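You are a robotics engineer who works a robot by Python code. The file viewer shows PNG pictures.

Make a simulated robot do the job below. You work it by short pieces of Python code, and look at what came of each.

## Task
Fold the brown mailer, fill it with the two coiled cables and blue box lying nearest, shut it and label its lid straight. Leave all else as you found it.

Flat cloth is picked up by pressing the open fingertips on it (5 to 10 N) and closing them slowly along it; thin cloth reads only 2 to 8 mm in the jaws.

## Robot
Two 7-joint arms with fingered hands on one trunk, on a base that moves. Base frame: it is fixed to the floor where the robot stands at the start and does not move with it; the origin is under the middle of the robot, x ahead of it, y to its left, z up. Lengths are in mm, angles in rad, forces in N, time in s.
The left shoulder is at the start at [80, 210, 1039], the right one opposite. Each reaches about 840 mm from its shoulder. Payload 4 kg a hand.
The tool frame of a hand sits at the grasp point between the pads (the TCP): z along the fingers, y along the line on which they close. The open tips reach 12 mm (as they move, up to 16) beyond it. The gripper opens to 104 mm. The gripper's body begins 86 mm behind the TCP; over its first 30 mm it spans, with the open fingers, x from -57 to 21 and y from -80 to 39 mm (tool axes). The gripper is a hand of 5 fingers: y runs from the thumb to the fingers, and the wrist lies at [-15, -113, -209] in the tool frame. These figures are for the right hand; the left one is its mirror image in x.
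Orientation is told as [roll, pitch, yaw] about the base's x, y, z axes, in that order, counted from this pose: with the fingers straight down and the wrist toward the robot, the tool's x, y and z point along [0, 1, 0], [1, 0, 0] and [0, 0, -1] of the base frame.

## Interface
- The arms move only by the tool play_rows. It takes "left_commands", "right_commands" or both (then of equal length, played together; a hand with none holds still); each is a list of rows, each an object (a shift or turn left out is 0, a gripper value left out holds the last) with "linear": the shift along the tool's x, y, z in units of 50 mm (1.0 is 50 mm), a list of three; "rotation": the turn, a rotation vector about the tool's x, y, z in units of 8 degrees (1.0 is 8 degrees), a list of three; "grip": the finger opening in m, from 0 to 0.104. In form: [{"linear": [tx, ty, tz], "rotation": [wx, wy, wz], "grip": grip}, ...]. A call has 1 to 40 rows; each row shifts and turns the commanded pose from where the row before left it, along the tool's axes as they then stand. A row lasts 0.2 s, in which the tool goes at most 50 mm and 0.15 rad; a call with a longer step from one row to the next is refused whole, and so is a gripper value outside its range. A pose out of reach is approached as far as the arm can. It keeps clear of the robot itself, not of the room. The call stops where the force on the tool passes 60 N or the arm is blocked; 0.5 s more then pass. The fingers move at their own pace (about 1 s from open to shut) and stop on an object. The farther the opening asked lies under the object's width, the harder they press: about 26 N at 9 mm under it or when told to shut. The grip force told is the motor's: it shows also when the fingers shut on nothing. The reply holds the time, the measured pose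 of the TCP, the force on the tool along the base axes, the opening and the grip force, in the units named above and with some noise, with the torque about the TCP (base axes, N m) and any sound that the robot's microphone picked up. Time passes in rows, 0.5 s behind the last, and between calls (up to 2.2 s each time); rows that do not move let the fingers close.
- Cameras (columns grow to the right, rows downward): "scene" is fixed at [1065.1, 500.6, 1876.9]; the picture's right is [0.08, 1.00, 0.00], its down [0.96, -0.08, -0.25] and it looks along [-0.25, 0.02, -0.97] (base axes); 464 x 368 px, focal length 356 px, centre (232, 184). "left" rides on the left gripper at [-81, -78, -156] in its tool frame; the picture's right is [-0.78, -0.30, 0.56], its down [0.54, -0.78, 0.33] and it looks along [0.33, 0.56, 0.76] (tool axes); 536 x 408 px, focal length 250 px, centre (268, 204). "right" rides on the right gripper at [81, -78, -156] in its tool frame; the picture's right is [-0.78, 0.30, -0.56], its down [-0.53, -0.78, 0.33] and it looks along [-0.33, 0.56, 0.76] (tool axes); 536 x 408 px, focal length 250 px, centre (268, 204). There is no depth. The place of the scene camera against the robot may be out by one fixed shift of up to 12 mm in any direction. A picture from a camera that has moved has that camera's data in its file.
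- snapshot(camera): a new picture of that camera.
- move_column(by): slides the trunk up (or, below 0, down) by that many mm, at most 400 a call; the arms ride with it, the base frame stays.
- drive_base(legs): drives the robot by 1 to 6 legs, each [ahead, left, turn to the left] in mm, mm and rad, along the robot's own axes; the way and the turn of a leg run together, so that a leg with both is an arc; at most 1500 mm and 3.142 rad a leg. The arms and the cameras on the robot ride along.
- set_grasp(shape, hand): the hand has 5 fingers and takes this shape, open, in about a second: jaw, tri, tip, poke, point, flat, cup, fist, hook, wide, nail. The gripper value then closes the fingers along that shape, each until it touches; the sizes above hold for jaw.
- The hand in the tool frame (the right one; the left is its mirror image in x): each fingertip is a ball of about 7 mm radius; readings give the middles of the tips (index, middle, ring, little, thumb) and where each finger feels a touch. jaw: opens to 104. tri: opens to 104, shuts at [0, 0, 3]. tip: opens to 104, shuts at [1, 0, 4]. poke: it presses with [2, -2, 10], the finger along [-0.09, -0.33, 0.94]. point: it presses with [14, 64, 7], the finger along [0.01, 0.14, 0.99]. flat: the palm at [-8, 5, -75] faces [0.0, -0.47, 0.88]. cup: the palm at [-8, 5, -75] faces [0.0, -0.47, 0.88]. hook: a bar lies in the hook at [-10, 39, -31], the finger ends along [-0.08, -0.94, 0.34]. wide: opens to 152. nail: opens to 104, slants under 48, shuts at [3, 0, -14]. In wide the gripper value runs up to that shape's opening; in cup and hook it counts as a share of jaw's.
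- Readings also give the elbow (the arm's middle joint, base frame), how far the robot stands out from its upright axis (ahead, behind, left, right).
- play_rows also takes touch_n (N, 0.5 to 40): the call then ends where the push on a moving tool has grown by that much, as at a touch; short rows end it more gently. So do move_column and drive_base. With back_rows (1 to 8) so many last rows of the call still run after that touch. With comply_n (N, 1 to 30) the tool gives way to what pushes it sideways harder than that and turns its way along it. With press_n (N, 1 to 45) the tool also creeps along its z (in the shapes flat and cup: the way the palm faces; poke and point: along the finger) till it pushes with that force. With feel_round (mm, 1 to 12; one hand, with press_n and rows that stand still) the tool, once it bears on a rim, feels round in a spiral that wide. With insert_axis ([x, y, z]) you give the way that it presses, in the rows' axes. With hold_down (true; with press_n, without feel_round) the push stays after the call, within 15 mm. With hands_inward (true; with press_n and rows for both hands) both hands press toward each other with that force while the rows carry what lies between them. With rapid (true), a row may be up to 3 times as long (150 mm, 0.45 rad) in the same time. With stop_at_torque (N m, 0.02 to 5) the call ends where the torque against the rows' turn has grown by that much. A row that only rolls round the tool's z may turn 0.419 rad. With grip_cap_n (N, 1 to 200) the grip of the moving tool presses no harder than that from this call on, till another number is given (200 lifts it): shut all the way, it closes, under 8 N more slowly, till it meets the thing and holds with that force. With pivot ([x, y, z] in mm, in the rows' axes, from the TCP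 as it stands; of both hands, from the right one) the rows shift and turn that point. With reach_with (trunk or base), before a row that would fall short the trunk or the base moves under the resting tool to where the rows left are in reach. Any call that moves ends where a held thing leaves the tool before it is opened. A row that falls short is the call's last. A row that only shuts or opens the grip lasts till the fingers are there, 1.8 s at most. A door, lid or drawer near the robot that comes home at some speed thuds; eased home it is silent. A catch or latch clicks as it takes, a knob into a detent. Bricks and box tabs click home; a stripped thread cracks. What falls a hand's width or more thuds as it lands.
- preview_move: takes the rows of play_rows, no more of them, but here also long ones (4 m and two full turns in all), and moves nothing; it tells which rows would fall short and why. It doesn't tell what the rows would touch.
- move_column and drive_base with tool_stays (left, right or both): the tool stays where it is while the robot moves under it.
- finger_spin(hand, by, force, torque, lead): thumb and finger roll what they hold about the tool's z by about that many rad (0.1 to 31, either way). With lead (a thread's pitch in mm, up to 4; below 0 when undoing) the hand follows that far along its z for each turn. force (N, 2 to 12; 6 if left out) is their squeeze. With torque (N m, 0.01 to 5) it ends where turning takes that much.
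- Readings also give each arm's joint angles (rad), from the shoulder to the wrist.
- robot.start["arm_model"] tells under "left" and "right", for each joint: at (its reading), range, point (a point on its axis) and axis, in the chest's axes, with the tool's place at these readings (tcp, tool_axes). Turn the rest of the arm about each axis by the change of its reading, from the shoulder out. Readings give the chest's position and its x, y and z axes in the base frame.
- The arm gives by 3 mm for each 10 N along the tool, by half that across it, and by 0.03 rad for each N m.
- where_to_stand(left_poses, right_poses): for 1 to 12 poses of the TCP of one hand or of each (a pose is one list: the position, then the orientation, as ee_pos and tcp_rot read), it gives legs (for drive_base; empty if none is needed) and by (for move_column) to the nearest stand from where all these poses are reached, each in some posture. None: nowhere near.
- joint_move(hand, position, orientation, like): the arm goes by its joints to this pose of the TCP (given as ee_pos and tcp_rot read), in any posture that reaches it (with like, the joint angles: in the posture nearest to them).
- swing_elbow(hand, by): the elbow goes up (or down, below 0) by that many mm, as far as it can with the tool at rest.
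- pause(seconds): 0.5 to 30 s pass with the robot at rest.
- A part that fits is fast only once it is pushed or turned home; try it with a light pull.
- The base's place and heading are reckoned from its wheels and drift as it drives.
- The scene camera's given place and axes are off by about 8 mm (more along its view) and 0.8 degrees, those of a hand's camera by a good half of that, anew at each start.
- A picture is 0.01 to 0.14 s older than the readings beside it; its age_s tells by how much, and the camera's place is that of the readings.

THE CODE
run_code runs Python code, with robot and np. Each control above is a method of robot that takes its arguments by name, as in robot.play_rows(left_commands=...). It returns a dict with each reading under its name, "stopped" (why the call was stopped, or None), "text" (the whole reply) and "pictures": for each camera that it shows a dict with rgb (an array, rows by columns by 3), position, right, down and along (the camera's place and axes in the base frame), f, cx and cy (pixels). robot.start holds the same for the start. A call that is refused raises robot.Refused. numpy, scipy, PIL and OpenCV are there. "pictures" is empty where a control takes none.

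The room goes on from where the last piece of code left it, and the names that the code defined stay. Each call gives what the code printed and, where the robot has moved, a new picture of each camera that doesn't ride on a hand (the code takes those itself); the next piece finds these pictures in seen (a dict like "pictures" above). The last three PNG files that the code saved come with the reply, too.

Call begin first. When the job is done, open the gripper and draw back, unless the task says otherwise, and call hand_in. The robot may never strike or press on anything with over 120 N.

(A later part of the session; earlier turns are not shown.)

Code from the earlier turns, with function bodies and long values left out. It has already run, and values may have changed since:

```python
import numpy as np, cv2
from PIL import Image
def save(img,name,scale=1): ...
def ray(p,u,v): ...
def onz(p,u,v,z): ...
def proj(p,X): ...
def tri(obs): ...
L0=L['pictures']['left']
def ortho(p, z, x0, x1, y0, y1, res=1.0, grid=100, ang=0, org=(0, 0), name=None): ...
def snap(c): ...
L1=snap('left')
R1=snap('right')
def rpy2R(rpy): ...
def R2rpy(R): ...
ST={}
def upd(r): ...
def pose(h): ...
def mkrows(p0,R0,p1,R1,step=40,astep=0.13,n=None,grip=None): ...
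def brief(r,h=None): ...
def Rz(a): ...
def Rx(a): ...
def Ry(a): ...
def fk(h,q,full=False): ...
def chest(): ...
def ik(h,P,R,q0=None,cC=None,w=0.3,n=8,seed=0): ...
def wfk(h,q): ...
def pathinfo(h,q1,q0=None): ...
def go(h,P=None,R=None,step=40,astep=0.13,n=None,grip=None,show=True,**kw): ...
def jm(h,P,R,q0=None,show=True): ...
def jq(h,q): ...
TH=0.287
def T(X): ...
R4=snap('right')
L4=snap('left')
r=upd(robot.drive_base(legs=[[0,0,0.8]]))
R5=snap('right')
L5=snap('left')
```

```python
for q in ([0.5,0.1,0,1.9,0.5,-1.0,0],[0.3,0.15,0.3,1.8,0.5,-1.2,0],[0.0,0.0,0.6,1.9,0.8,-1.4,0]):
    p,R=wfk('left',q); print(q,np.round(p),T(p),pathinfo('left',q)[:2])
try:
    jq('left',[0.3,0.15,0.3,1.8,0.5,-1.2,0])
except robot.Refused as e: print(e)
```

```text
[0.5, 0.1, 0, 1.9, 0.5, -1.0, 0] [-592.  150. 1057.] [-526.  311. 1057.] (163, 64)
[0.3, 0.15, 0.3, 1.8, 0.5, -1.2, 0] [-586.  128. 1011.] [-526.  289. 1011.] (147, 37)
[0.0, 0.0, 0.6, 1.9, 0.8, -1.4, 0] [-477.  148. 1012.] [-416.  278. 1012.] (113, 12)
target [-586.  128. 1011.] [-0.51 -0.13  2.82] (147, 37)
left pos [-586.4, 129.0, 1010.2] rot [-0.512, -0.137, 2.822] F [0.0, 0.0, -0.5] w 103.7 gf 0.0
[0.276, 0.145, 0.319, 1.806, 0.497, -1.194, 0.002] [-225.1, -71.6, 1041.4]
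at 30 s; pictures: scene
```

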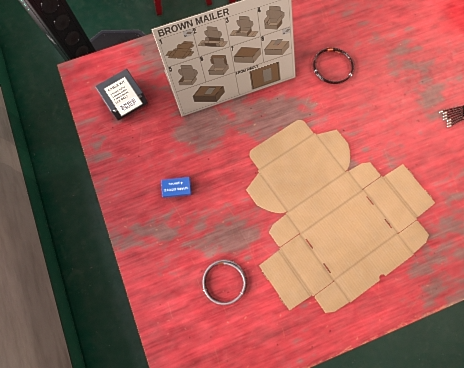

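```python
def base(): 
    x,y,h=ST['robot x, y, heading']; return np.array([x,y,0.]),h
def rel(P,rpy):
    b,h=base(); return b+Rz(h)@np.array(P,float), Rz(h)@rpy2R(rpy)
P,R=rel([430,150,1250],[0,-0.55,-0.25]); r=go('left',P,R); print(r['left_joint angles'],r['stands out'])
P,R=rel([430,-150,1250],[0,-0.55,0.25]); r=go('right',P,R); print(r['right_joint angles'],r['stands out'],r['left_elbow'],r['right_elbow'])
```

```text
left pos [-409.3, 201.4, 1251.0] rot [-0.005, -0.543, 2.102] F [-0.2, -0.2, -0.5] w 103.7 gf 0.0
[0.031, 0.529, 0.007, 2.478, 0.278, -1.822, -0.04] [537.0, 270.0, 276.0, 451.0]
right pos [-197.2, 409.0, 1251.2] rot [0.001, -0.549, 2.596] F [0.3, 1.2, 0.6] w 103.7 gf 0.1
[1.08, 1.075, -1.143, 2.489, 0.614, -1.421, 0.78] [499.0, 270.0, 276.0, 521.0] [-301.4, 0.5, 1071.1] [185.7, 450.9, 1191.9]
at 36 s; pictures: scene
```

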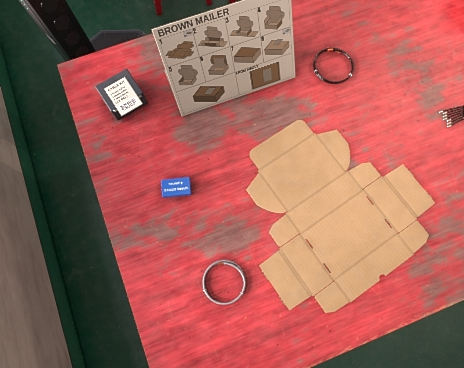

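```python
r=upd(robot.swing_elbow(hand='right',by=-105)); print(r['right_joint angles'],r['right_elbow'],r['stands out'])
r=upd(robot.drive_base(legs=[[0,0,-2.5]])); print(r['stopped'],r['robot x, y, heading'],r['stands out'])
R6=snap('right'); save(R6['rgb'],'r.png',2)
L6=snap('left'); save(L6['rgb'],'l.png',2)
```

```text
[0.653, 0.656, -0.672, 2.485, 0.442, -1.693, 0.326] [82.6, 375.8, 1095.3] [500.0, 270.0, 277.0, 385.0]
None [-1.3, -1.8, -0.175] [499.0, 270.0, 276.0, 387.0]
at 43 s; pictures: scene, r.png, l.png
```

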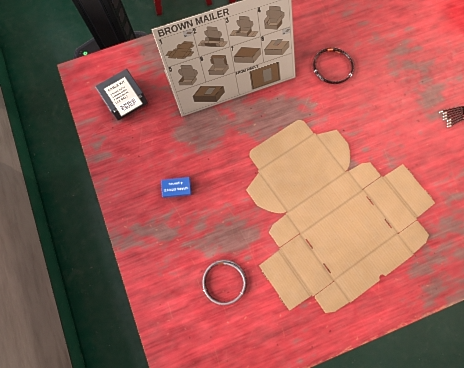

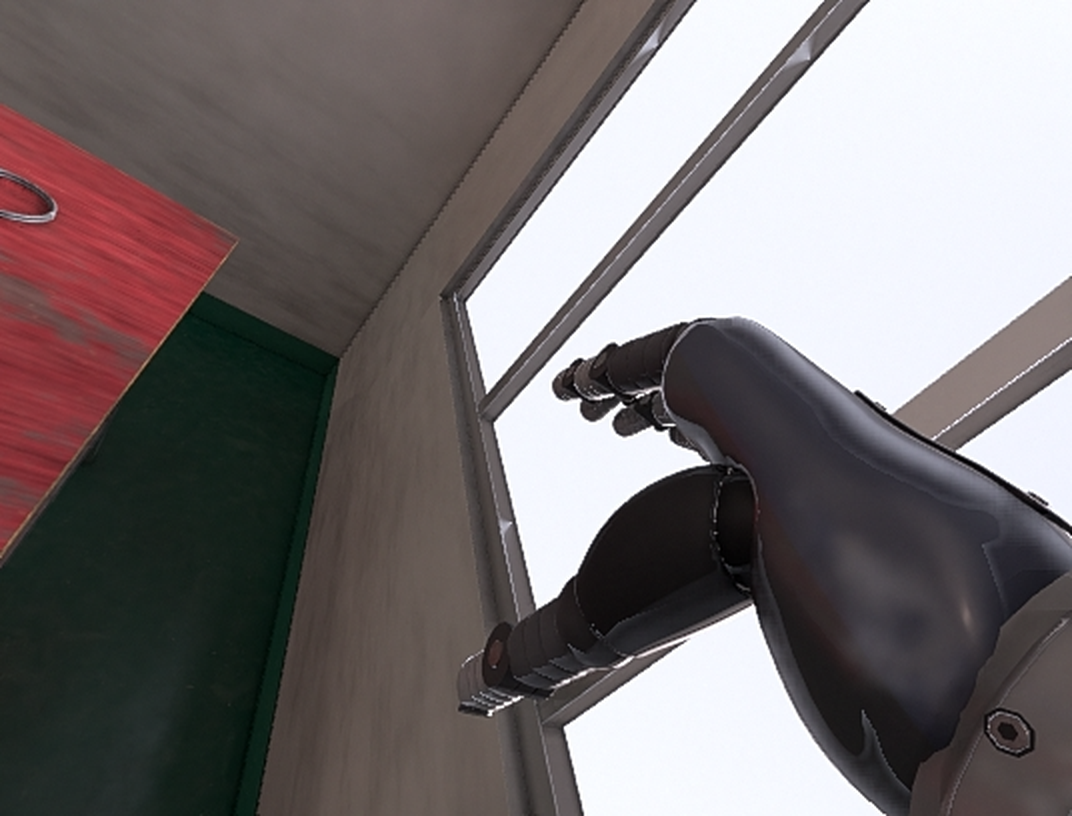

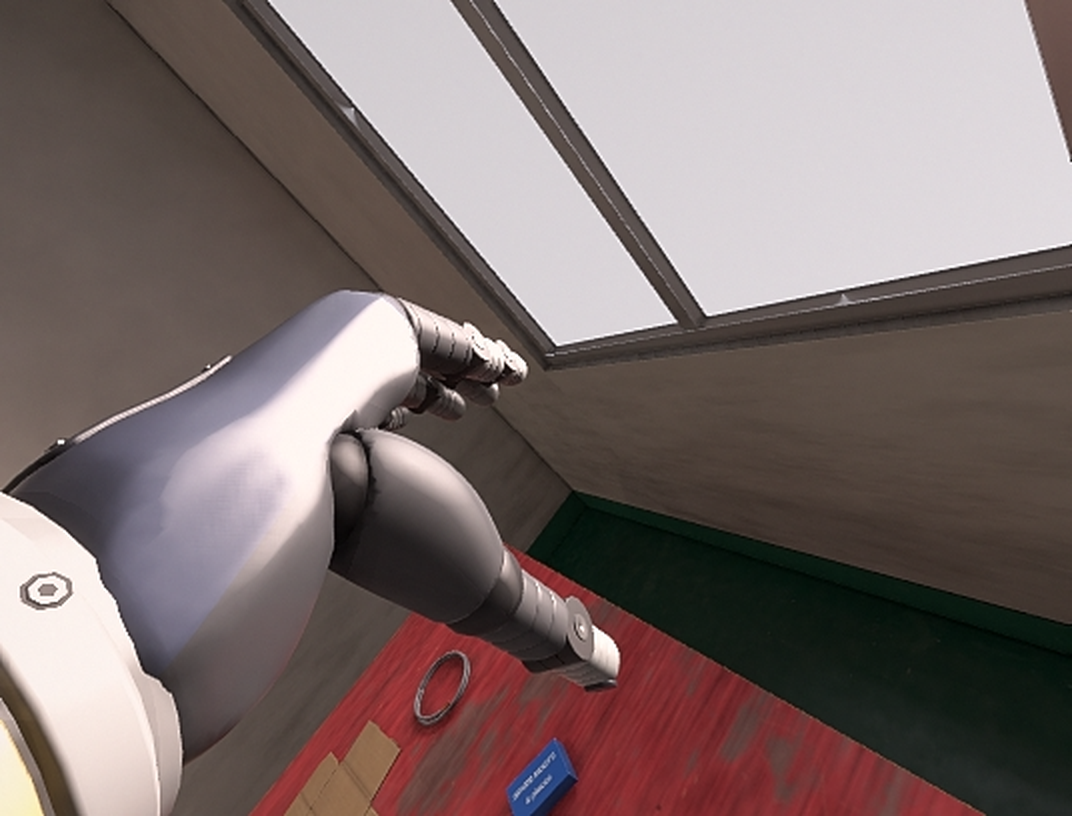

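```python
def W(a,b,z): return Rz(TH)@np.array([a,b,z],float)
r=go('right',W(230,-400,1000),[0,0.1,TH]); print(r['right_joint angles'],r['stands out'],T(r['right_elbow']))
R7=snap('right'); save(R7['rgb'],'r.png',2)
im=ortho(R7,0,-300,2400,-900,300,2,100,ang=TH)
Image.fromarray((255*(im/255.)**0.6).astype(np.uint8)).save('m1.png')
```

```text
right pos [335.2, -319.1, 998.1] rot [0.0, 0.101, 0.287] F [0.2, 0.0, 0.1] w 103.7 gf 0.1
[1.058, 0.113, -0.686, 2.051, 0.468, -1.723, -0.654] [499.0, 270.0, 276.0, 359.0] [ -31. -240. 1040.]
at 46 s; pictures: scene, r.png, m1.png
```

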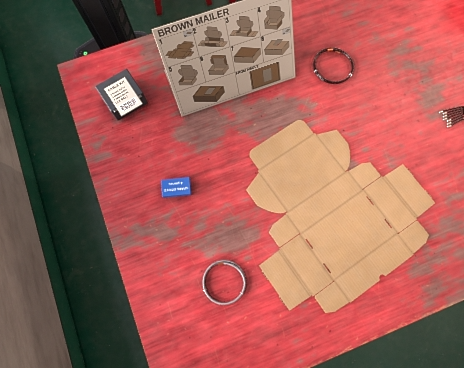

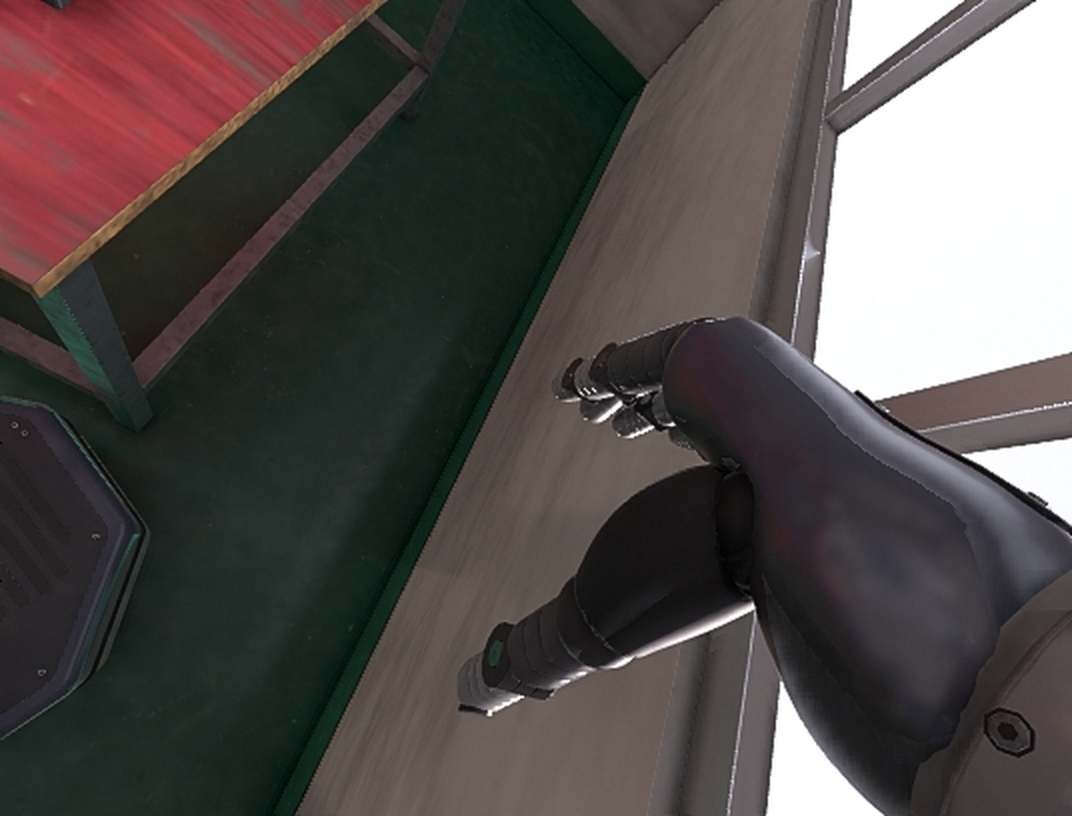

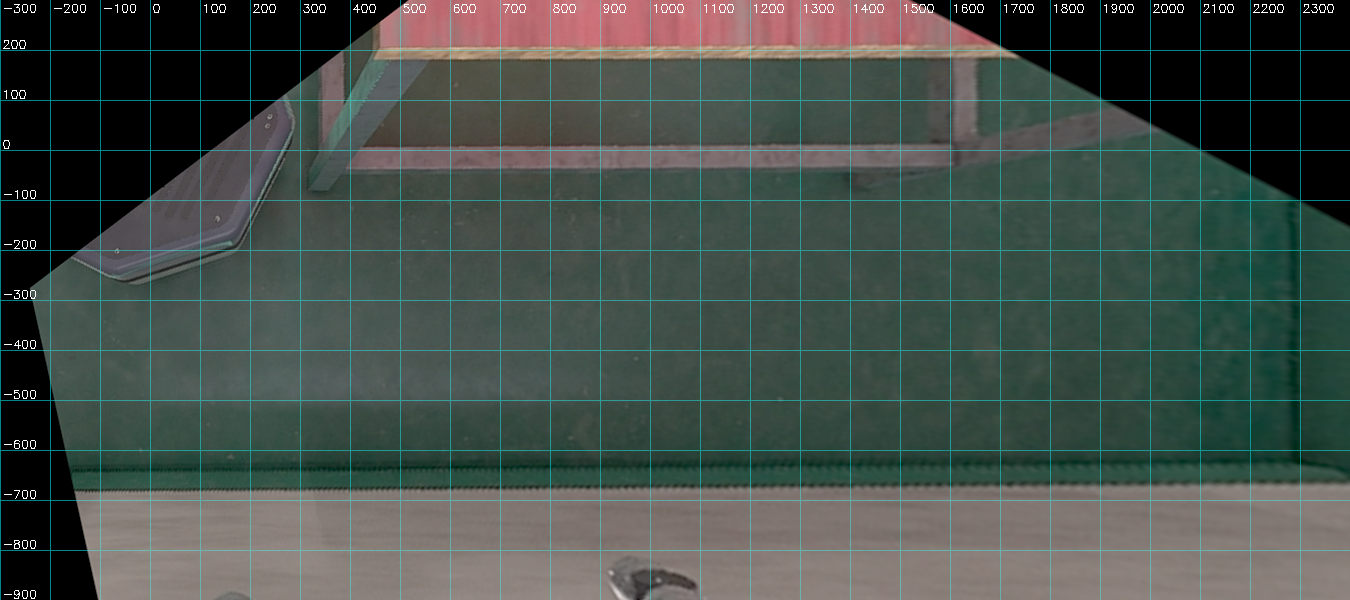

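```python
r=go('right',W(260,-420,760),[0,0.15,TH+0.35]); print(r['right_joint angles'],r['stands out'],T(r['right_elbow']))
R8=snap('right'); save(R8['rgb'],'r.png',2)
im=ortho(R8,0,-100,1600,-750,50,1.25,50,ang=TH)
Image.fromarray((255*(im/255.)**0.5).astype(np.uint8)).save('m1.png')
print(robot.where_to_stand(left_poses=[[1000,750,790,0,0,3.6]],right_poses=[[900,950,790,0,0,3.6]])['text'])
print(robot.where_to_stand(right_poses=[[1080,473,790,0,0,1.8]])['text'])
```

```text
right pos [367.4, -331.2, 760.8] rot [-0.001, 0.148, 0.637] F [-0.9, -0.1, -0.2] w 103.7 gf 0.1
[1.03, 0.188, -0.803, 1.175, 0.63, -1.11, -1.265] [503.0, 270.0, 277.0, 388.0] [ -33. -265. 1044.]
legs: None
by: None
legs: None
by: None
at 48 s; pictures: scene, r.png, m1.png
```

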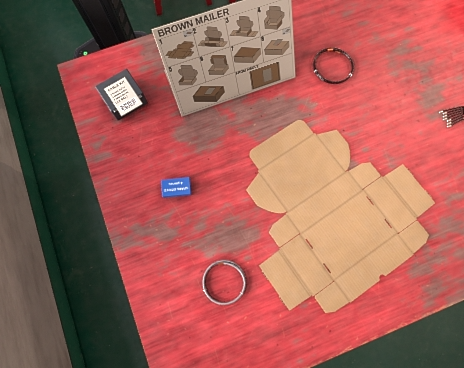

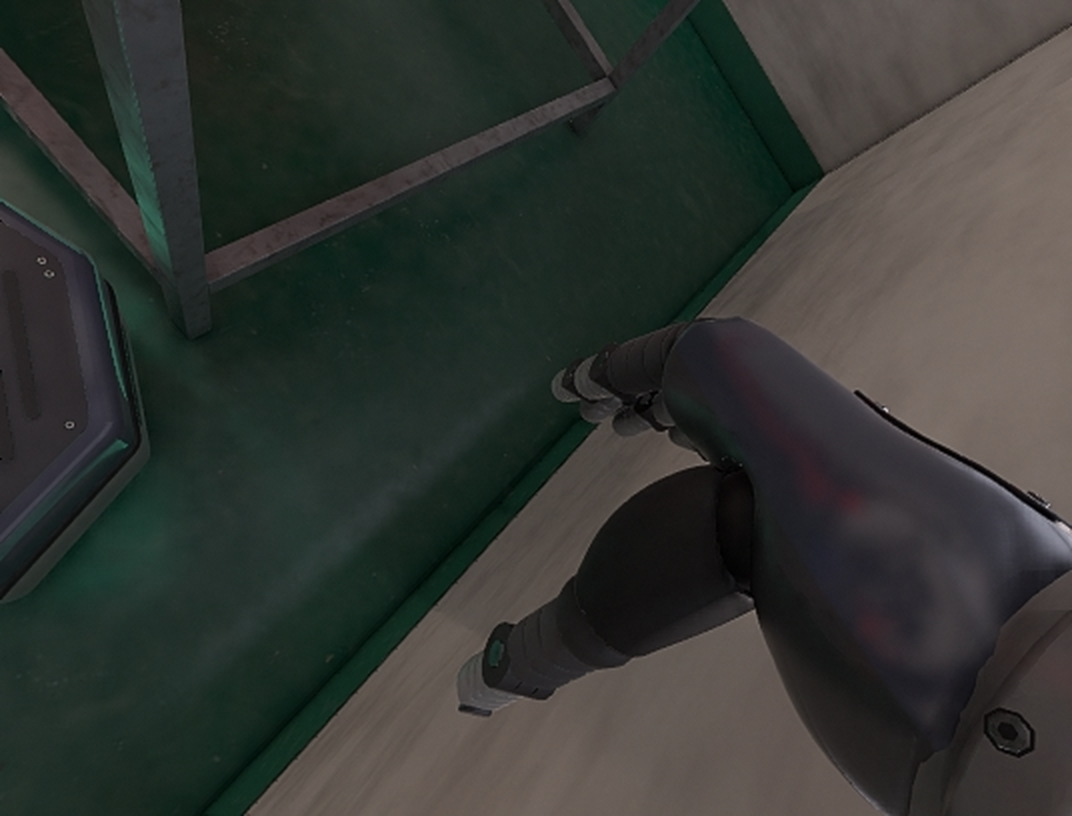

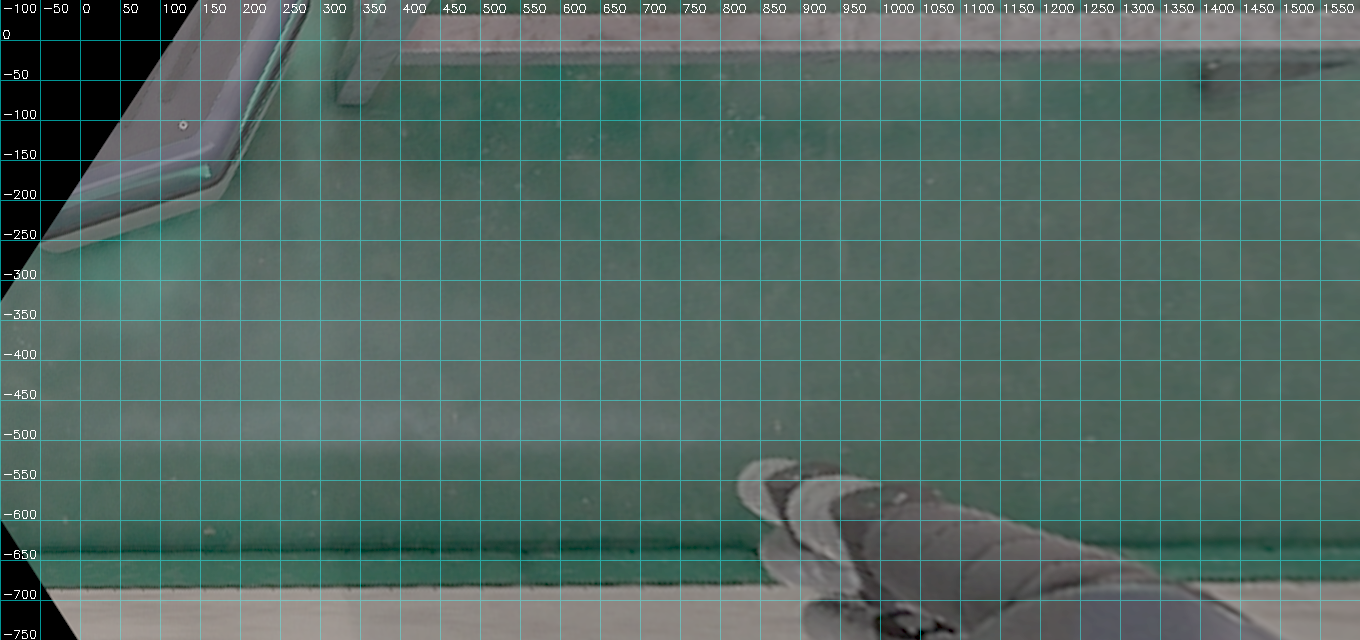

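```python
P,R=rel([430,-180,1200],[0,-0.5,0.1]); r=go('right',P,R); print(r['right_joint angles'],r['stands out'])
def drive_to(a,b,hd,**kw):
    # a,b in table frame, hd relative to the table frame
    p,h=base(); d=Rz(-h)@(W(a,b,0)-p); dh=(TH+hd-h+np.pi)%(2*np.pi)-np.pi
    legs=[]
    if np.hypot(*d[:2])>0.5: legs.append([float(d[0]),float(d[1]),0.])
    if abs(dh)>0.001: legs.append([0,0,float(dh)])
    t0=ST['clock']; r=upd(robot.drive_base(legs=legs,**kw)); p,h=base()
    print('base',np.round(Rz(-TH)@p,1)[:2],round(h-TH,4),'stopped',r['stopped'],'dt',round(r['clock']-t0,1),r['stands out']); return r
drive_to(-40,-40,np.pi/2)
r=drive_to(-40,-300,np.pi/2)
print(r['text'])
```

```text
right pos [393.5, -249.9, 1199.7] rot [-0.001, -0.501, -0.072] F [0.4, 0.0, -0.7] w 103.7 gf 0.1
[0.853, 0.363, -0.888, 2.498, 0.204, -1.548, 0.213] [499.0, 270.0, 276.0, 349.0]
base [-39.3 -42.4] 1.638 stopped None dt 5.7 [499.0, 270.0, 277.0, 349.0]
base [ -41.5 -305.9] 1.573 stopped None dt 2.9 [499.0, 270.0, 276.0, 350.0]
clock: 59.9
left_ee_pos: [-220.9, 70.0, 1250.7]
left_tcp_rot: [0.001, -0.55, 1.603]
left_force: [0.4, 0.2, -0.1]
left_ft_torque: [0.0, 0.0, -0.04]
left_grip_width: 103.7
left_grip_force: 0.1
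left_shape: jaw
left_fingertips: [[-5.5, 58.3, 2.4], [11.4, 58.2, 3.5], [27.6, 59.8, 0.0], [43.2, 57.6, -18.4], [0.3, -58.8, 1.2]]
left_joint angles: [0.031, 0.513, 0.005, 2.48, 0.274, -1.803, -0.047]
left_elbow: [-219.4, -159.9, 1069.5]
right_ee_pos: [94.8, 161.5, 1199.2]
right_tcp_rot: [0.001, -0.5, 1.958]
right_force: [0.3, -0.5, -0.2]
right_ft_torque: [0.0, 0.0, -0.03]
right_grip_width: 103.7
right_grip_force: 0.1
right_shape: jaw
right_fingertips: [[5.6, 58.2, 2.8], [-11.3, 58.6, 4.2], [-28.3, 59.0, 0.2], [-42.7, 57.7, -19.0], [0.4, -58.9, 0.8]]
right_joint angles: [0.853, 0.363, -0.888, 2.498, 0.204, -1.548, 0.213]
right_elbow: [286.5, -93.0, 1056.5]
trunk travel left (down, up): [-717.0, 123.0]
robot x, y, heading: [46.8, -305.1, 1.86]
stands out: [499.0, 270.0, 276.0, 350.0]
chest position: [44.8, -300.5, 1342.3]
chest axes: [[-0.2811, 0.9597, -0.0015], [-0.9597, -0.2811, 0.0004], [-0.0001, 0.0016, 1.0]]
at 60 s; pictures: scene
```

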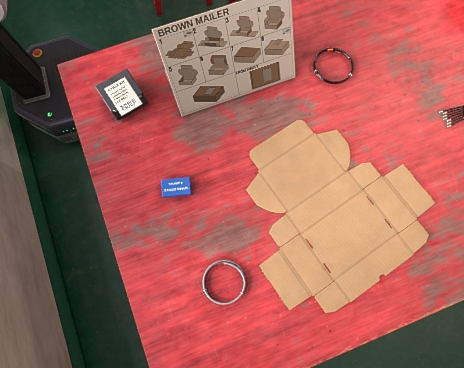

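```python
p0,R0=pose('right')
P=W(400,-260,1000); R=rpy2R([0,0.2,TH+0.45])
print(robot.preview_move(right_commands=mkrows(p0,R0,P,R))['text'])
o=ik('right',P,R,q0=ST['right_joint angles'])[0]; print(o,T(o[3]))
```

```text
right hand would fall short: row 1, 2, 3, 4, 5, 6, 7 (row 1: the arm would meet the robot's body; short by 29.0 mm and 0.087 rad; another posture of the arm reaches the last pose; with reach_with the robot looks for a place from which the rows are in reach)
right fingertips at the last pose, as now bent (base frame): [[494.0, -93.0, 986.0], [506.0, -105.0, 984.0], [518.0, -117.0, 988.0], [530.0, -127.0, 1007.0], [414.0, -175.0, 1010.0]]
(np.float64(0.0), np.float64(0.32), array([ 0.49, -0.48,  1.26,  2.25,  0.66, -1.61, -0.31]), array([ 178., -303., 1079.])) [  85. -341. 1079.]
at 60 s; pictures: scene
```

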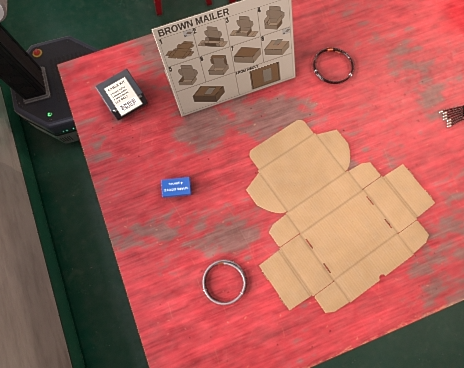

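```python
def chain(h,wps,step=40,astep=0.13,start=None):
    p,R=pose(h) if start is None else start; rows=[]
    for w in wps:
        P=p if w[0] is None else np.array(w[0],float); R1=R if w[1] is None else (rpy2R(w[1]) if np.ndim(w[1])==1 else w[1])
        rows+=mkrows(p,R,P,R1,step,astep,grip=w[2] if len(w)>2 else None); p,R=P,R1
    return rows
def prev(h,wps,**kw):
    rows=chain(h,wps,**kw); t=robot.preview_move(**{h+'_commands':rows[:40]})['text']; print(len(rows),t.split('\n')[0]); return 'every row' in t
def run(h,wps,step=40,astep=0.13,show=True,**kw):
    rows=chain(h,wps,step,astep)
    for i in range(0,len(rows),40):
        r=upd(robot.play_rows(**{h+'_commands':rows[i:i+40]},**kw))
        if r['stopped']: break
    if show:
        brief(r,h); print('   q',r[h+'_joint angles'],'elbow',T(r[h+'_elbow']))
    for l in r['text'].split('\n'):
        if 'reach' in l: print('   !!',l)
    return r
wps=[(W(330,110,1120),[0,-0.3,TH+1.2]),(W(480,-220,1000),[0,0.15,TH+0.45])]
if prev('right',wps):
    r=run('right',wps); print(r['stands out'])
    R9=snap('right'); save(R9['rgb'],'r.png',2)
    im=ortho(R9,0,-300,1500,-750,50,1.5,50,ang=TH)
    Image.fromarray((255*(im/255.)**0.5).astype(np.uint8)).save('m1.png')
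```

```text
16 every row is in reach
right pos [521.1, -72.8, 998.9] rot [0.004, 0.151, 0.738] F [0.2, -0.6, 0.4] w 103.7 gf 0.0
   q [1.566, 0.105, 0.199, 2.054, 0.279, -1.745, -0.543] elbow [ 178. -220. 1040.]
[500.0, 270.0, 276.0, 604.0]
at 64 s; pictures: scene, r.png, m1.png
```

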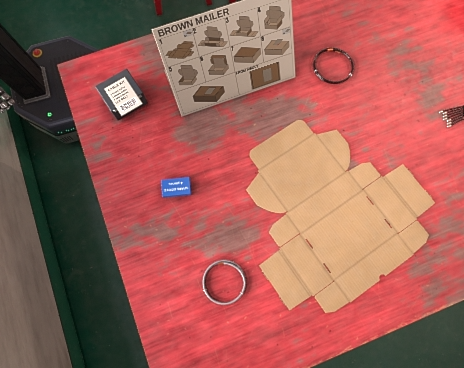

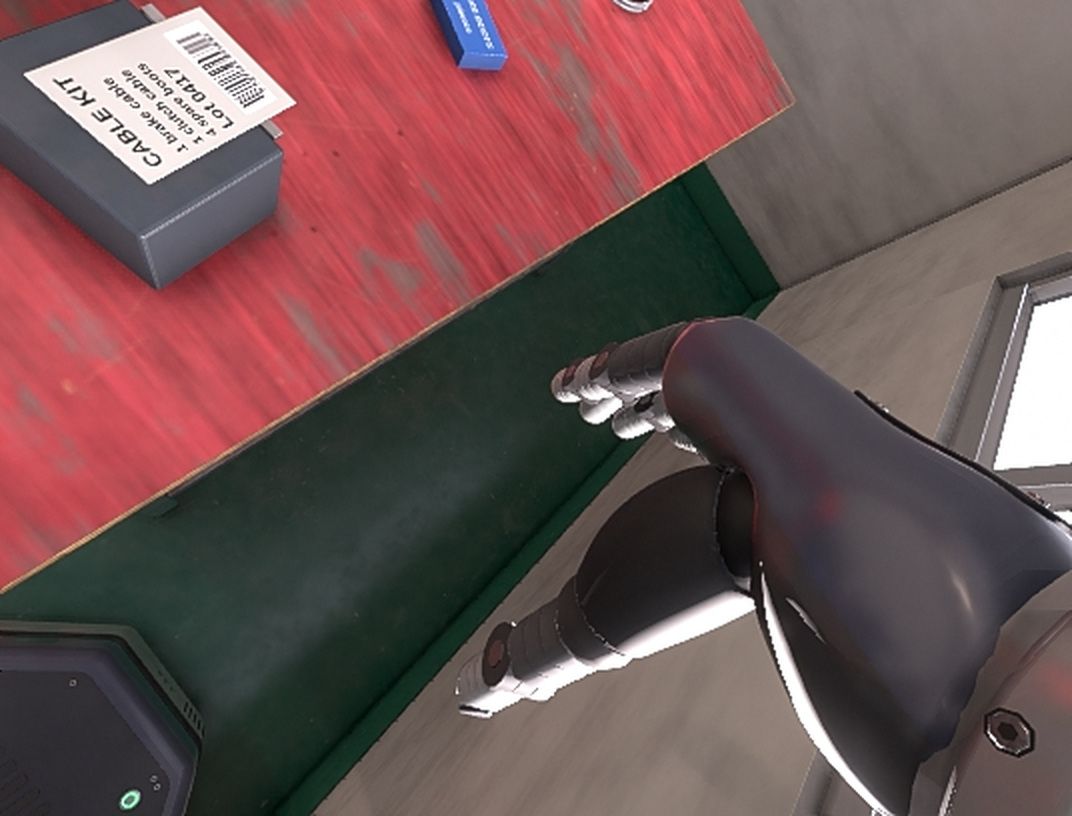

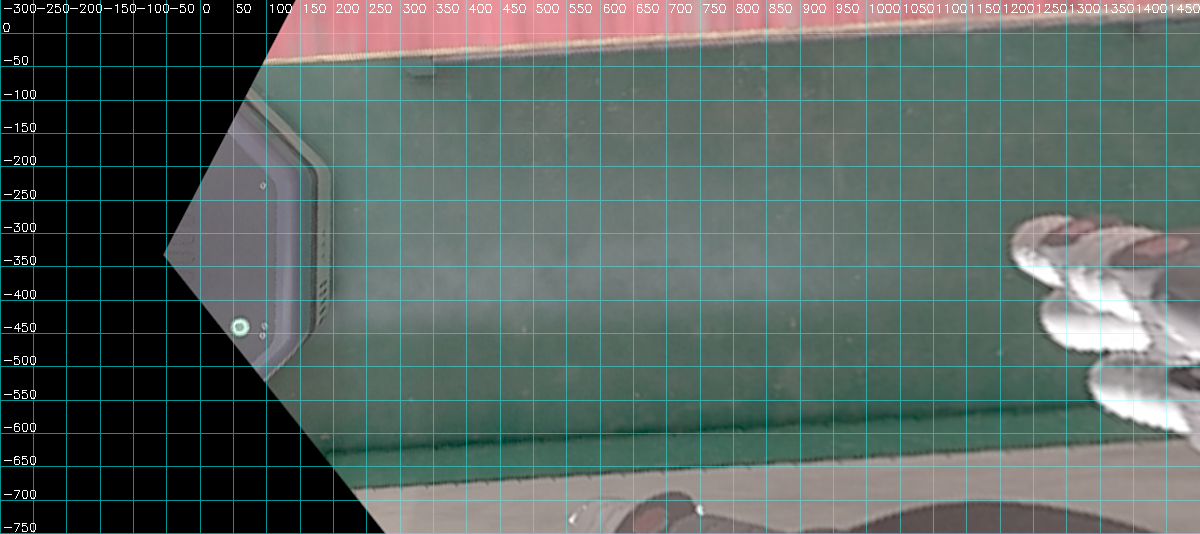

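```python
def gapmeas(pic,show=False):
    # robot frame: x ahead (to the table), y left; scan along -y (robot's right)
    b,h=base(); ang=h-np.pi/2   # a' = robot's right, b' = ahead
    out={}
    im=ortho(pic,765,200,800,100,350,1.0,0,ang=ang,org=b[:2]).astype(float)
    g=im[...,0]-im[...,1]; pts=[]
    for u in range(20,590,10):
        col=cv2.GaussianBlur(im[:,u-3:u+4,0].mean(1)[:,None],(1,5),1)[:,0]
        if im[0,u].sum()<30 or im[-1,u].sum()<10: continue
        red=g[:,u-3:u+4].mean(1)>40
        if not red[:20].all(): continue
        k=np.argmin(red); pts.append((200+u,350-k))
    pts=np.array(pts)
    if len(pts)>5:
        for _ in range(2):
            c=np.polyfit(pts[:,0],pts[:,1],1); e=np.abs(np.polyval(c,pts[:,0])-pts[:,1]); pts=pts[e<max(2,2*np.median(e))]
        out['table']=c
    im0=ortho(pic,0,250,1250,-450,-180,1.0,0,ang=ang,org=b[:2]).astype(float); pts=[];pb=[]
    for u in range(20,990,15):
        col=im0[:,u-6:u+7].mean(1); 
        if col[-1].sum()<30: continue
        k=np.argmax(np.diff(cv2.GaussianBlur(col[:,0:1],(1,7),2)[:,0])); pts.append((250+u,-180-k))
        gcol=cv2.GaussianBlur(col[:,1:2],(1,5),1.5)[:,0]; lo=max(0,k-75); kb=lo+np.argmin(gcol[lo:max(lo+1,k-30)]); pb.append((250+u,-180-kb))
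    for nm,pts in(('skirt_top',np.array(pts)),('skirt_bot',np.array(pb))):
        for _ in range(3):
            c=np.polyfit(pts[:,0],pts[:,1],1); e=np.abs(np.polyval(c,pts[:,0])-pts[:,1]); pts=pts[e<max(2,2*np.median(e))]
        out[nm]=c
    print({k:(round(v[0],4),round(v[1],1)) for k,v in out.items()})
    if show:
        im=ortho(pic,0,-100,1400,-450,400,1.25,50,ang=ang,org=b[:2]); Image.fromarray((255*(im/255.)**0.5).astype(np.uint8)).save('m1.png')
    return out
gapmeas(R9)
r=upd(robot.drive_base(legs=[[0,0,0.06]])); print(r['robot x, y, heading'])
g=gapmeas(snap('right'),True)
```

```text
{'table': (np.float64(0.0579), np.float64(159.9)), 'skirt_top': (np.float64(0.0585), np.float64(-394.7)), 'skirt_bot': (np.float64(0.0604), np.float64(-336.0))}
[49.0, -302.1, 1.915]
{'table': (np.float64(0.0064), np.float64(155.3)), 'skirt_top': (np.float64(0.0066), np.float64(-401.5)), 'skirt_bot': (np.float64(0.0081), np.float64(-339.7))}
at 65 s; pictures: scene, m1.png
```

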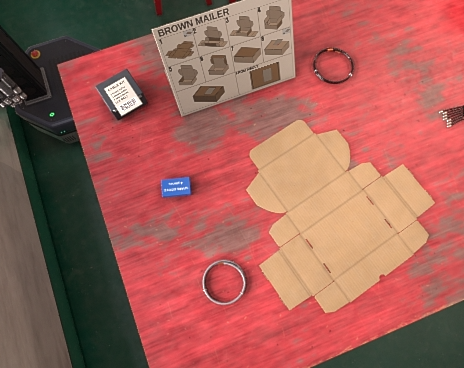

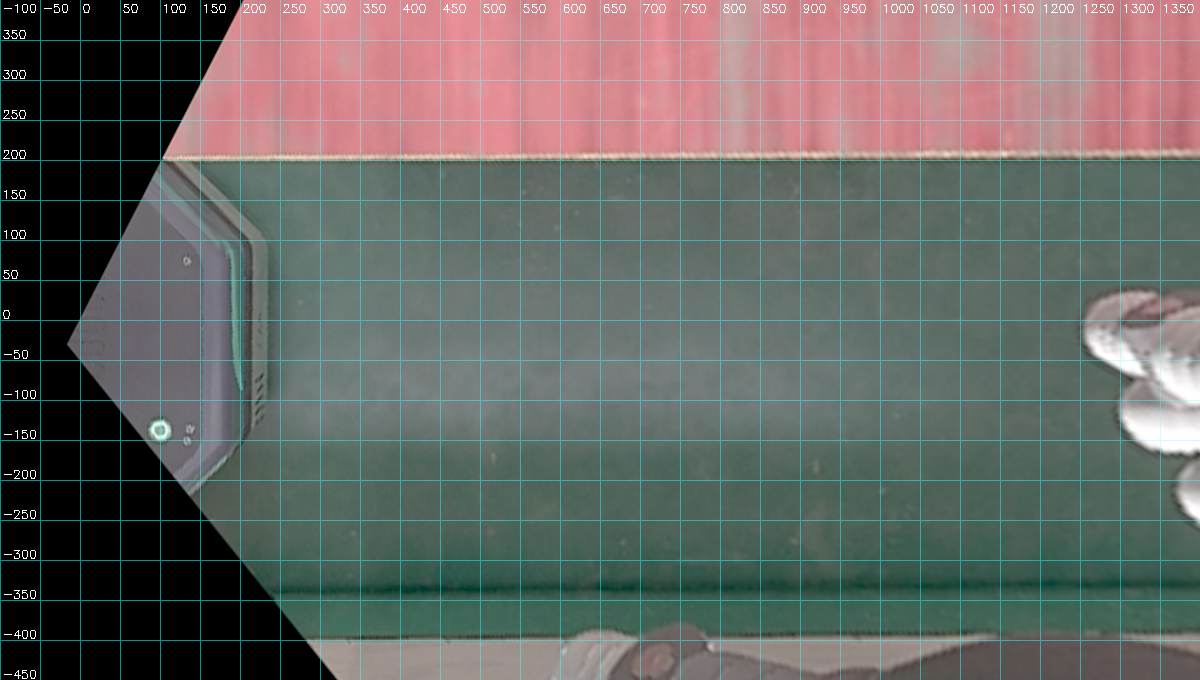

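```python
def leg(*legs,**kw):
    t0=ST['clock']; b0,h0=base(); r=upd(robot.drive_base(legs=[list(map(float,l)) for l in legs],**kw)); b1,h1=base()
    print('moved',np.round(Rz(-h0)@(b1-b0),1)[:2],round(h1-h0,4),'stopped',r['stopped'],'dt',round(r['clock']-t0,1),[l for l in r['text'].split('\n') if 'bump' in l or 'sound' in l or 'heard' in l]); return r
leg([-58,0,0.005])
g=gapmeas(snap('right'),True)
S=snap('scene'); save(S['rgb'][0:200,0:130],'a.png',5)
```

```text
moved [-59.8   2.8] 0.005 stopped None dt 1.6 []
{'table': (np.float64(0.0007), np.float64(215.6)), 'skirt_top': (np.float64(0.0013), np.float64(-337.1)), 'skirt_bot': (np.float64(0.0024), np.float64(-281.9))}
at 67 s; pictures: scene, m1.png, a.png
```

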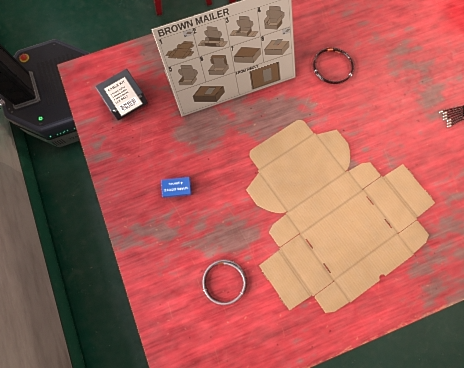

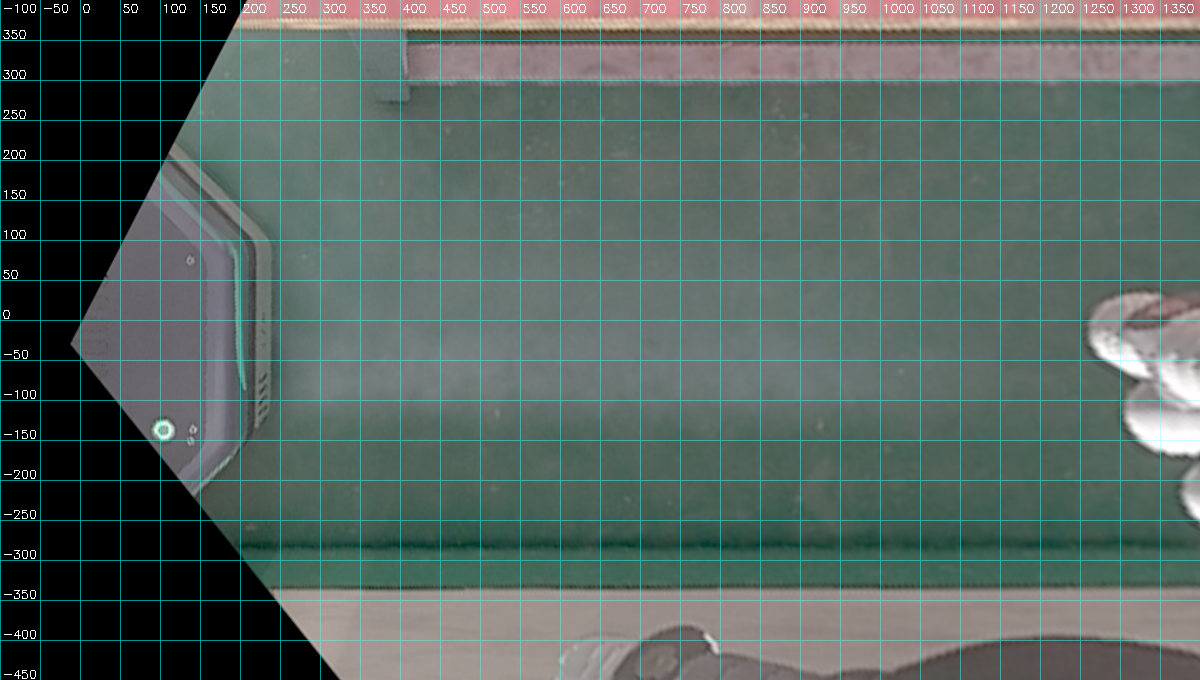

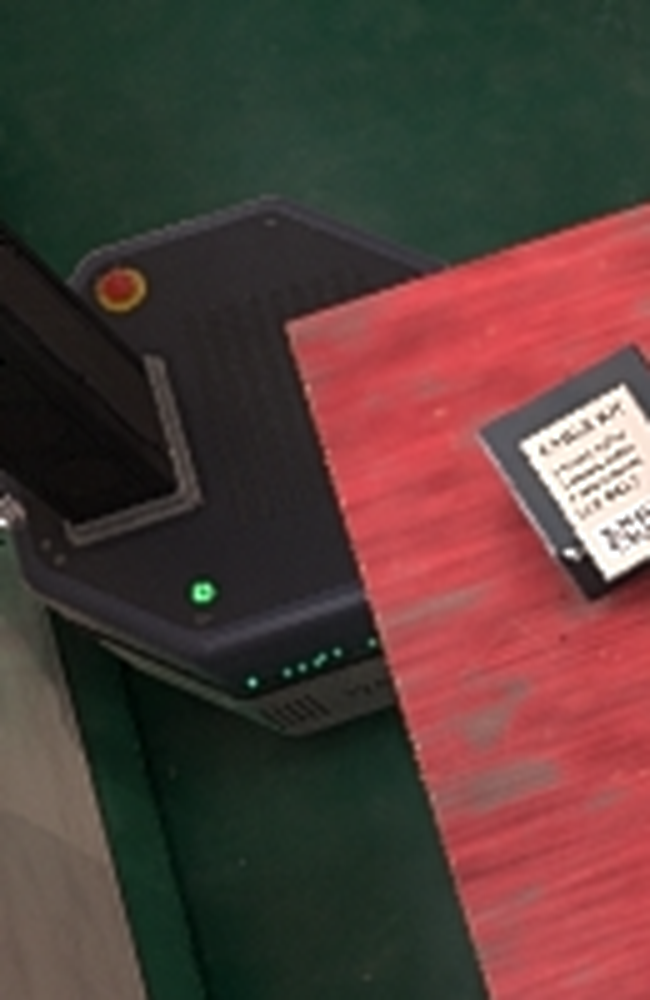

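```python
def TT(o): return T(o[0]),np.round(o[1],1)
save(R6['rgb'][120:190,195:265],'a.png',10); save(R1['rgb'][30:100,295:365],'b.png',10); save(L6['rgb'][140:210,245:315],'c.png',10)
print(TT(tri([(R1,643/2,133/2),(R6,440/2,297/2),(L6,548/2,368/2)])))
print(TT(tri([(R1,672/2,143/2),(R6,464/2,300/2),(L6,553/2,347/2)])))
print('mullion',TT(tri([(R6,480/2,415/2),(L6,698/2,328/2),(R7,830/2,125/2)])))
for z in (250,280,310):
    print(z,[T(onz(S,u/5,v/5,z))[:2] for u,v in [(72,540),(200,500),(160,355),(25,580),(210,650),(275,197),(80,265)]])
```

```text
(array([1614., -631.,  856.]), array([7. , 1.2, 5.9]))
(array([1569., -677.,  903.]), array([10.8,  2.2, 12.9]))
mullion (array([1033., -681.,  880.]), array([ 4.7,  7.3, 11.4]))
250 [array([   9., -540.]), array([  12., -410.]), array([-164., -409.]), array([  35., -593.]), array([ 175., -439.]), array([-305., -253.]), array([-298., -463.])]
280 [array([  30., -526.]), array([  33., -399.]), array([-140., -399.]), array([  56., -579.]), array([ 193., -428.]), array([-278., -245.]), array([-271., -451.])]
310 [array([  51., -513.]), array([  55., -388.]), array([-115., -388.]), array([  77., -564.]), array([ 212., -416.]), array([-251., -237.]), array([-245., -439.])]
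at 67 s; pictures: a.png, b.png, c.png
```

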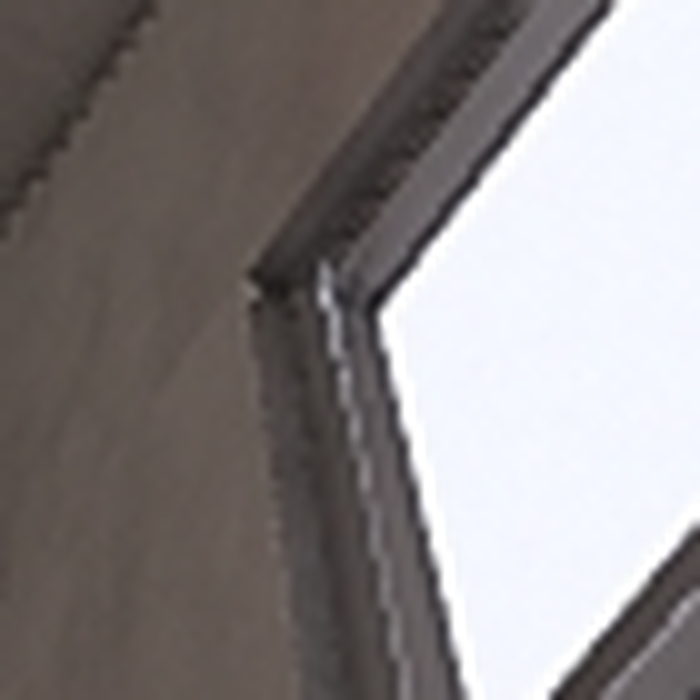

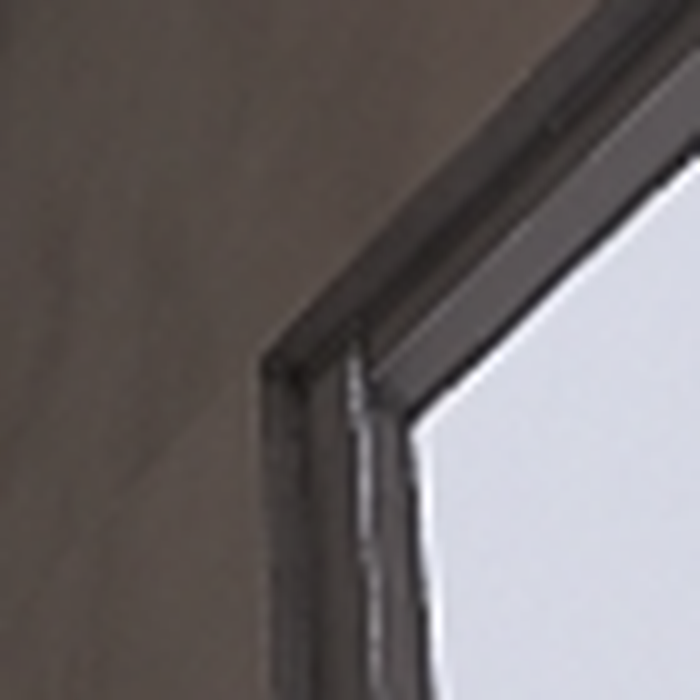

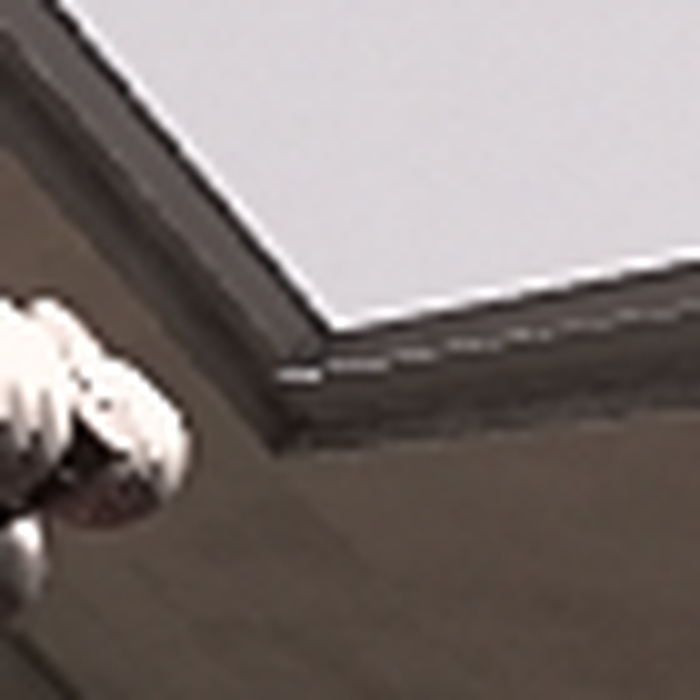

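```python
def gstep(d,g):
    sl=0.5*(g['table'][0]+g['skirt_top'][0]); off=g['table'][1]-218
    r=leg([off+sl*d*0.5,-d,sl])
    return r,gapmeas(snap('right'),True)
for d in (100,100,60):
    r,g=gstep(d,g)
    if r['stopped']: break
```

```text
moved [  -4.3 -101.1] 0.006 stopped None dt 1.6 []
{'table': (np.float64(-0.0051), np.float64(220.0)), 'skirt_top': (np.float64(-0.0061), np.float64(-329.4)), 'skirt_bot': (np.float64(-0.005), np.float64(-274.2))}
moved [   4.3 -101.4] -0.014 stopped None dt 1.8 []
{'table': (np.float64(0.0077), np.float64(216.8)), 'skirt_top': (np.float64(0.0098), np.float64(-335.3)), 'skirt_bot': (np.float64(0.0101), np.float64(-279.8))}
moved [  0.1 -59.2] 0.018 stopped None dt 1.6 []
{'table': (np.float64(-0.0128), np.float64(220.4)), 'skirt_top': (np.float64(-0.0076), np.float64(-331.9)), 'skirt_bot': (np.float64(-0.0067), np.float64(-276.6))}
at 72 s; pictures: scene, m1.png
```

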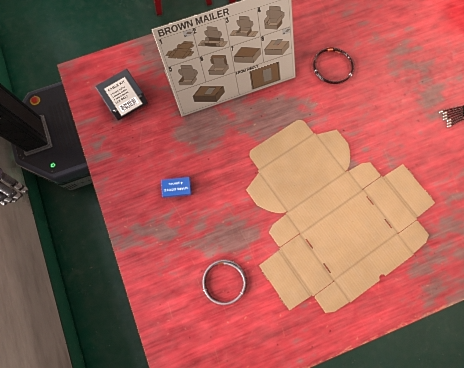

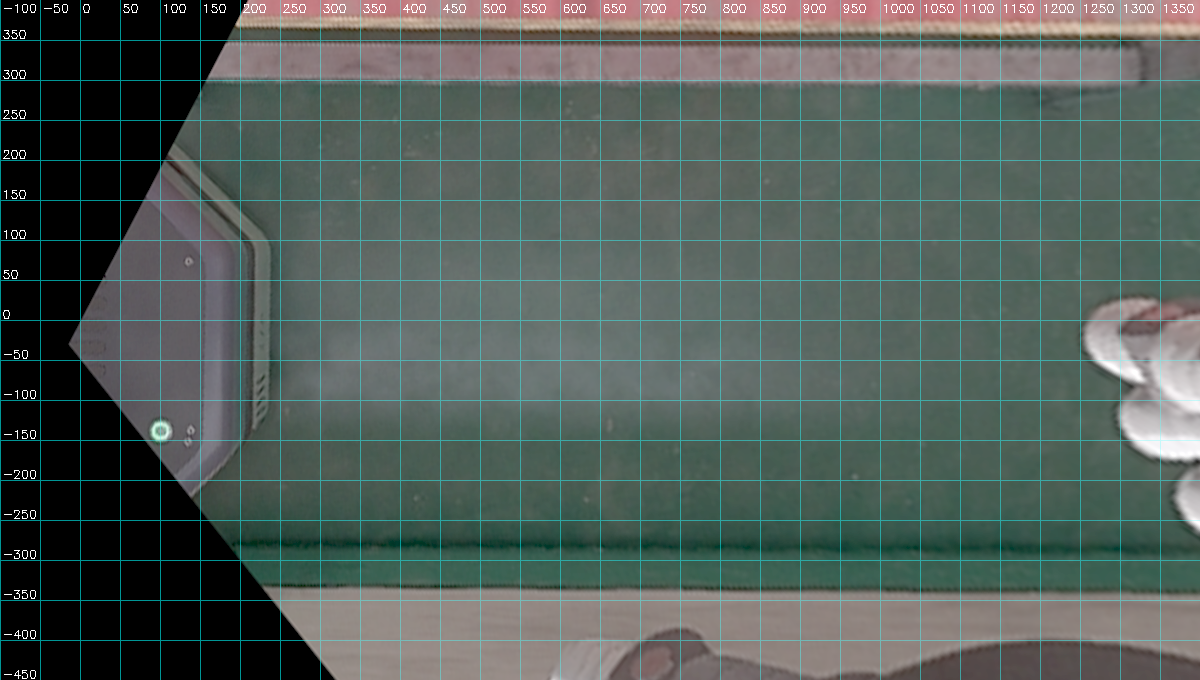

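```python
def gstep(d,g):
    sl=np.median([g['table'][0],g['skirt_top'][0],g['skirt_bot'][0]])
    off=0.5*((g['table'][1]+400*(g['table'][0]-sl)-218)+(g['skirt_top'][1]+600*(g['skirt_top'][0]-sl)+333))
    r=leg([0.7*off+sl*d,-d,0.4*sl if abs(sl)>0.006 else 0])
    return r,gapmeas(snap('right'),True)
for d in (50,50,60,80,100,100):
    t0=ST['clock']; r,g=gstep(d,g)
    if r['stopped'] or ST['clock']-t0>2.6: break
```

```text
moved [ -1.  -52.8] -0.007 stopped None dt 1.5 []
{'table': (np.float64(-0.0065), np.float64(221.2)), 'skirt_top': (np.float64(-0.0013), np.float64(-332.7)), 'skirt_bot': (np.float64(-0.0014), np.float64(-276.9))}
moved [  0.4 -44.6] 0.0 stopped None dt 1.6 []
{'table': (np.float64(-0.0074), np.float64(221.8)), 'skirt_top': (np.float64(-0.0006), np.float64(-332.2)), 'skirt_bot': (np.float64(0.0005), np.float64(-277.2))}
moved [ -5.1 -66.7] 0.001 stopped None dt 1.6 []
{'table': (np.float64(-0.0067), np.float64(225.8)), 'skirt_top': (np.float64(-0.0012), np.float64(-327.9)), 'skirt_bot': (np.float64(-0.0008), np.float64(-272.5))}
moved [ 10.  -80.2] -0.002 stopped None dt 1.7 []
{'table': (np.float64(-0.0), np.float64(215.0)), 'skirt_top': (np.float64(0.0017), np.float64(-337.7)), 'skirt_bot': (np.float64(0.0027), np.float64(-282.5))}
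moved [  -2.  -103.3] 0.0 stopped None dt 1.7 []
{'table': (np.float64(-0.0017), np.float64(219.2)), 'skirt_top': (np.float64(0.0001), np.float64(-329.2)), 'skirt_bot': (np.float64(0.0007), np.float64(-274.4))}
moved [  -1.4 -102.3] 0.002 stopped None dt 1.6 []
{'table': (np.float64(0.0015), np.float64(221.0)), 'skirt_top': (np.float64(0.0043), np.float64(-328.2)), 'skirt_bot': (np.float64(0.0057), np.float64(-274.1))}
at 82 s; pictures: scene, m1.png
```

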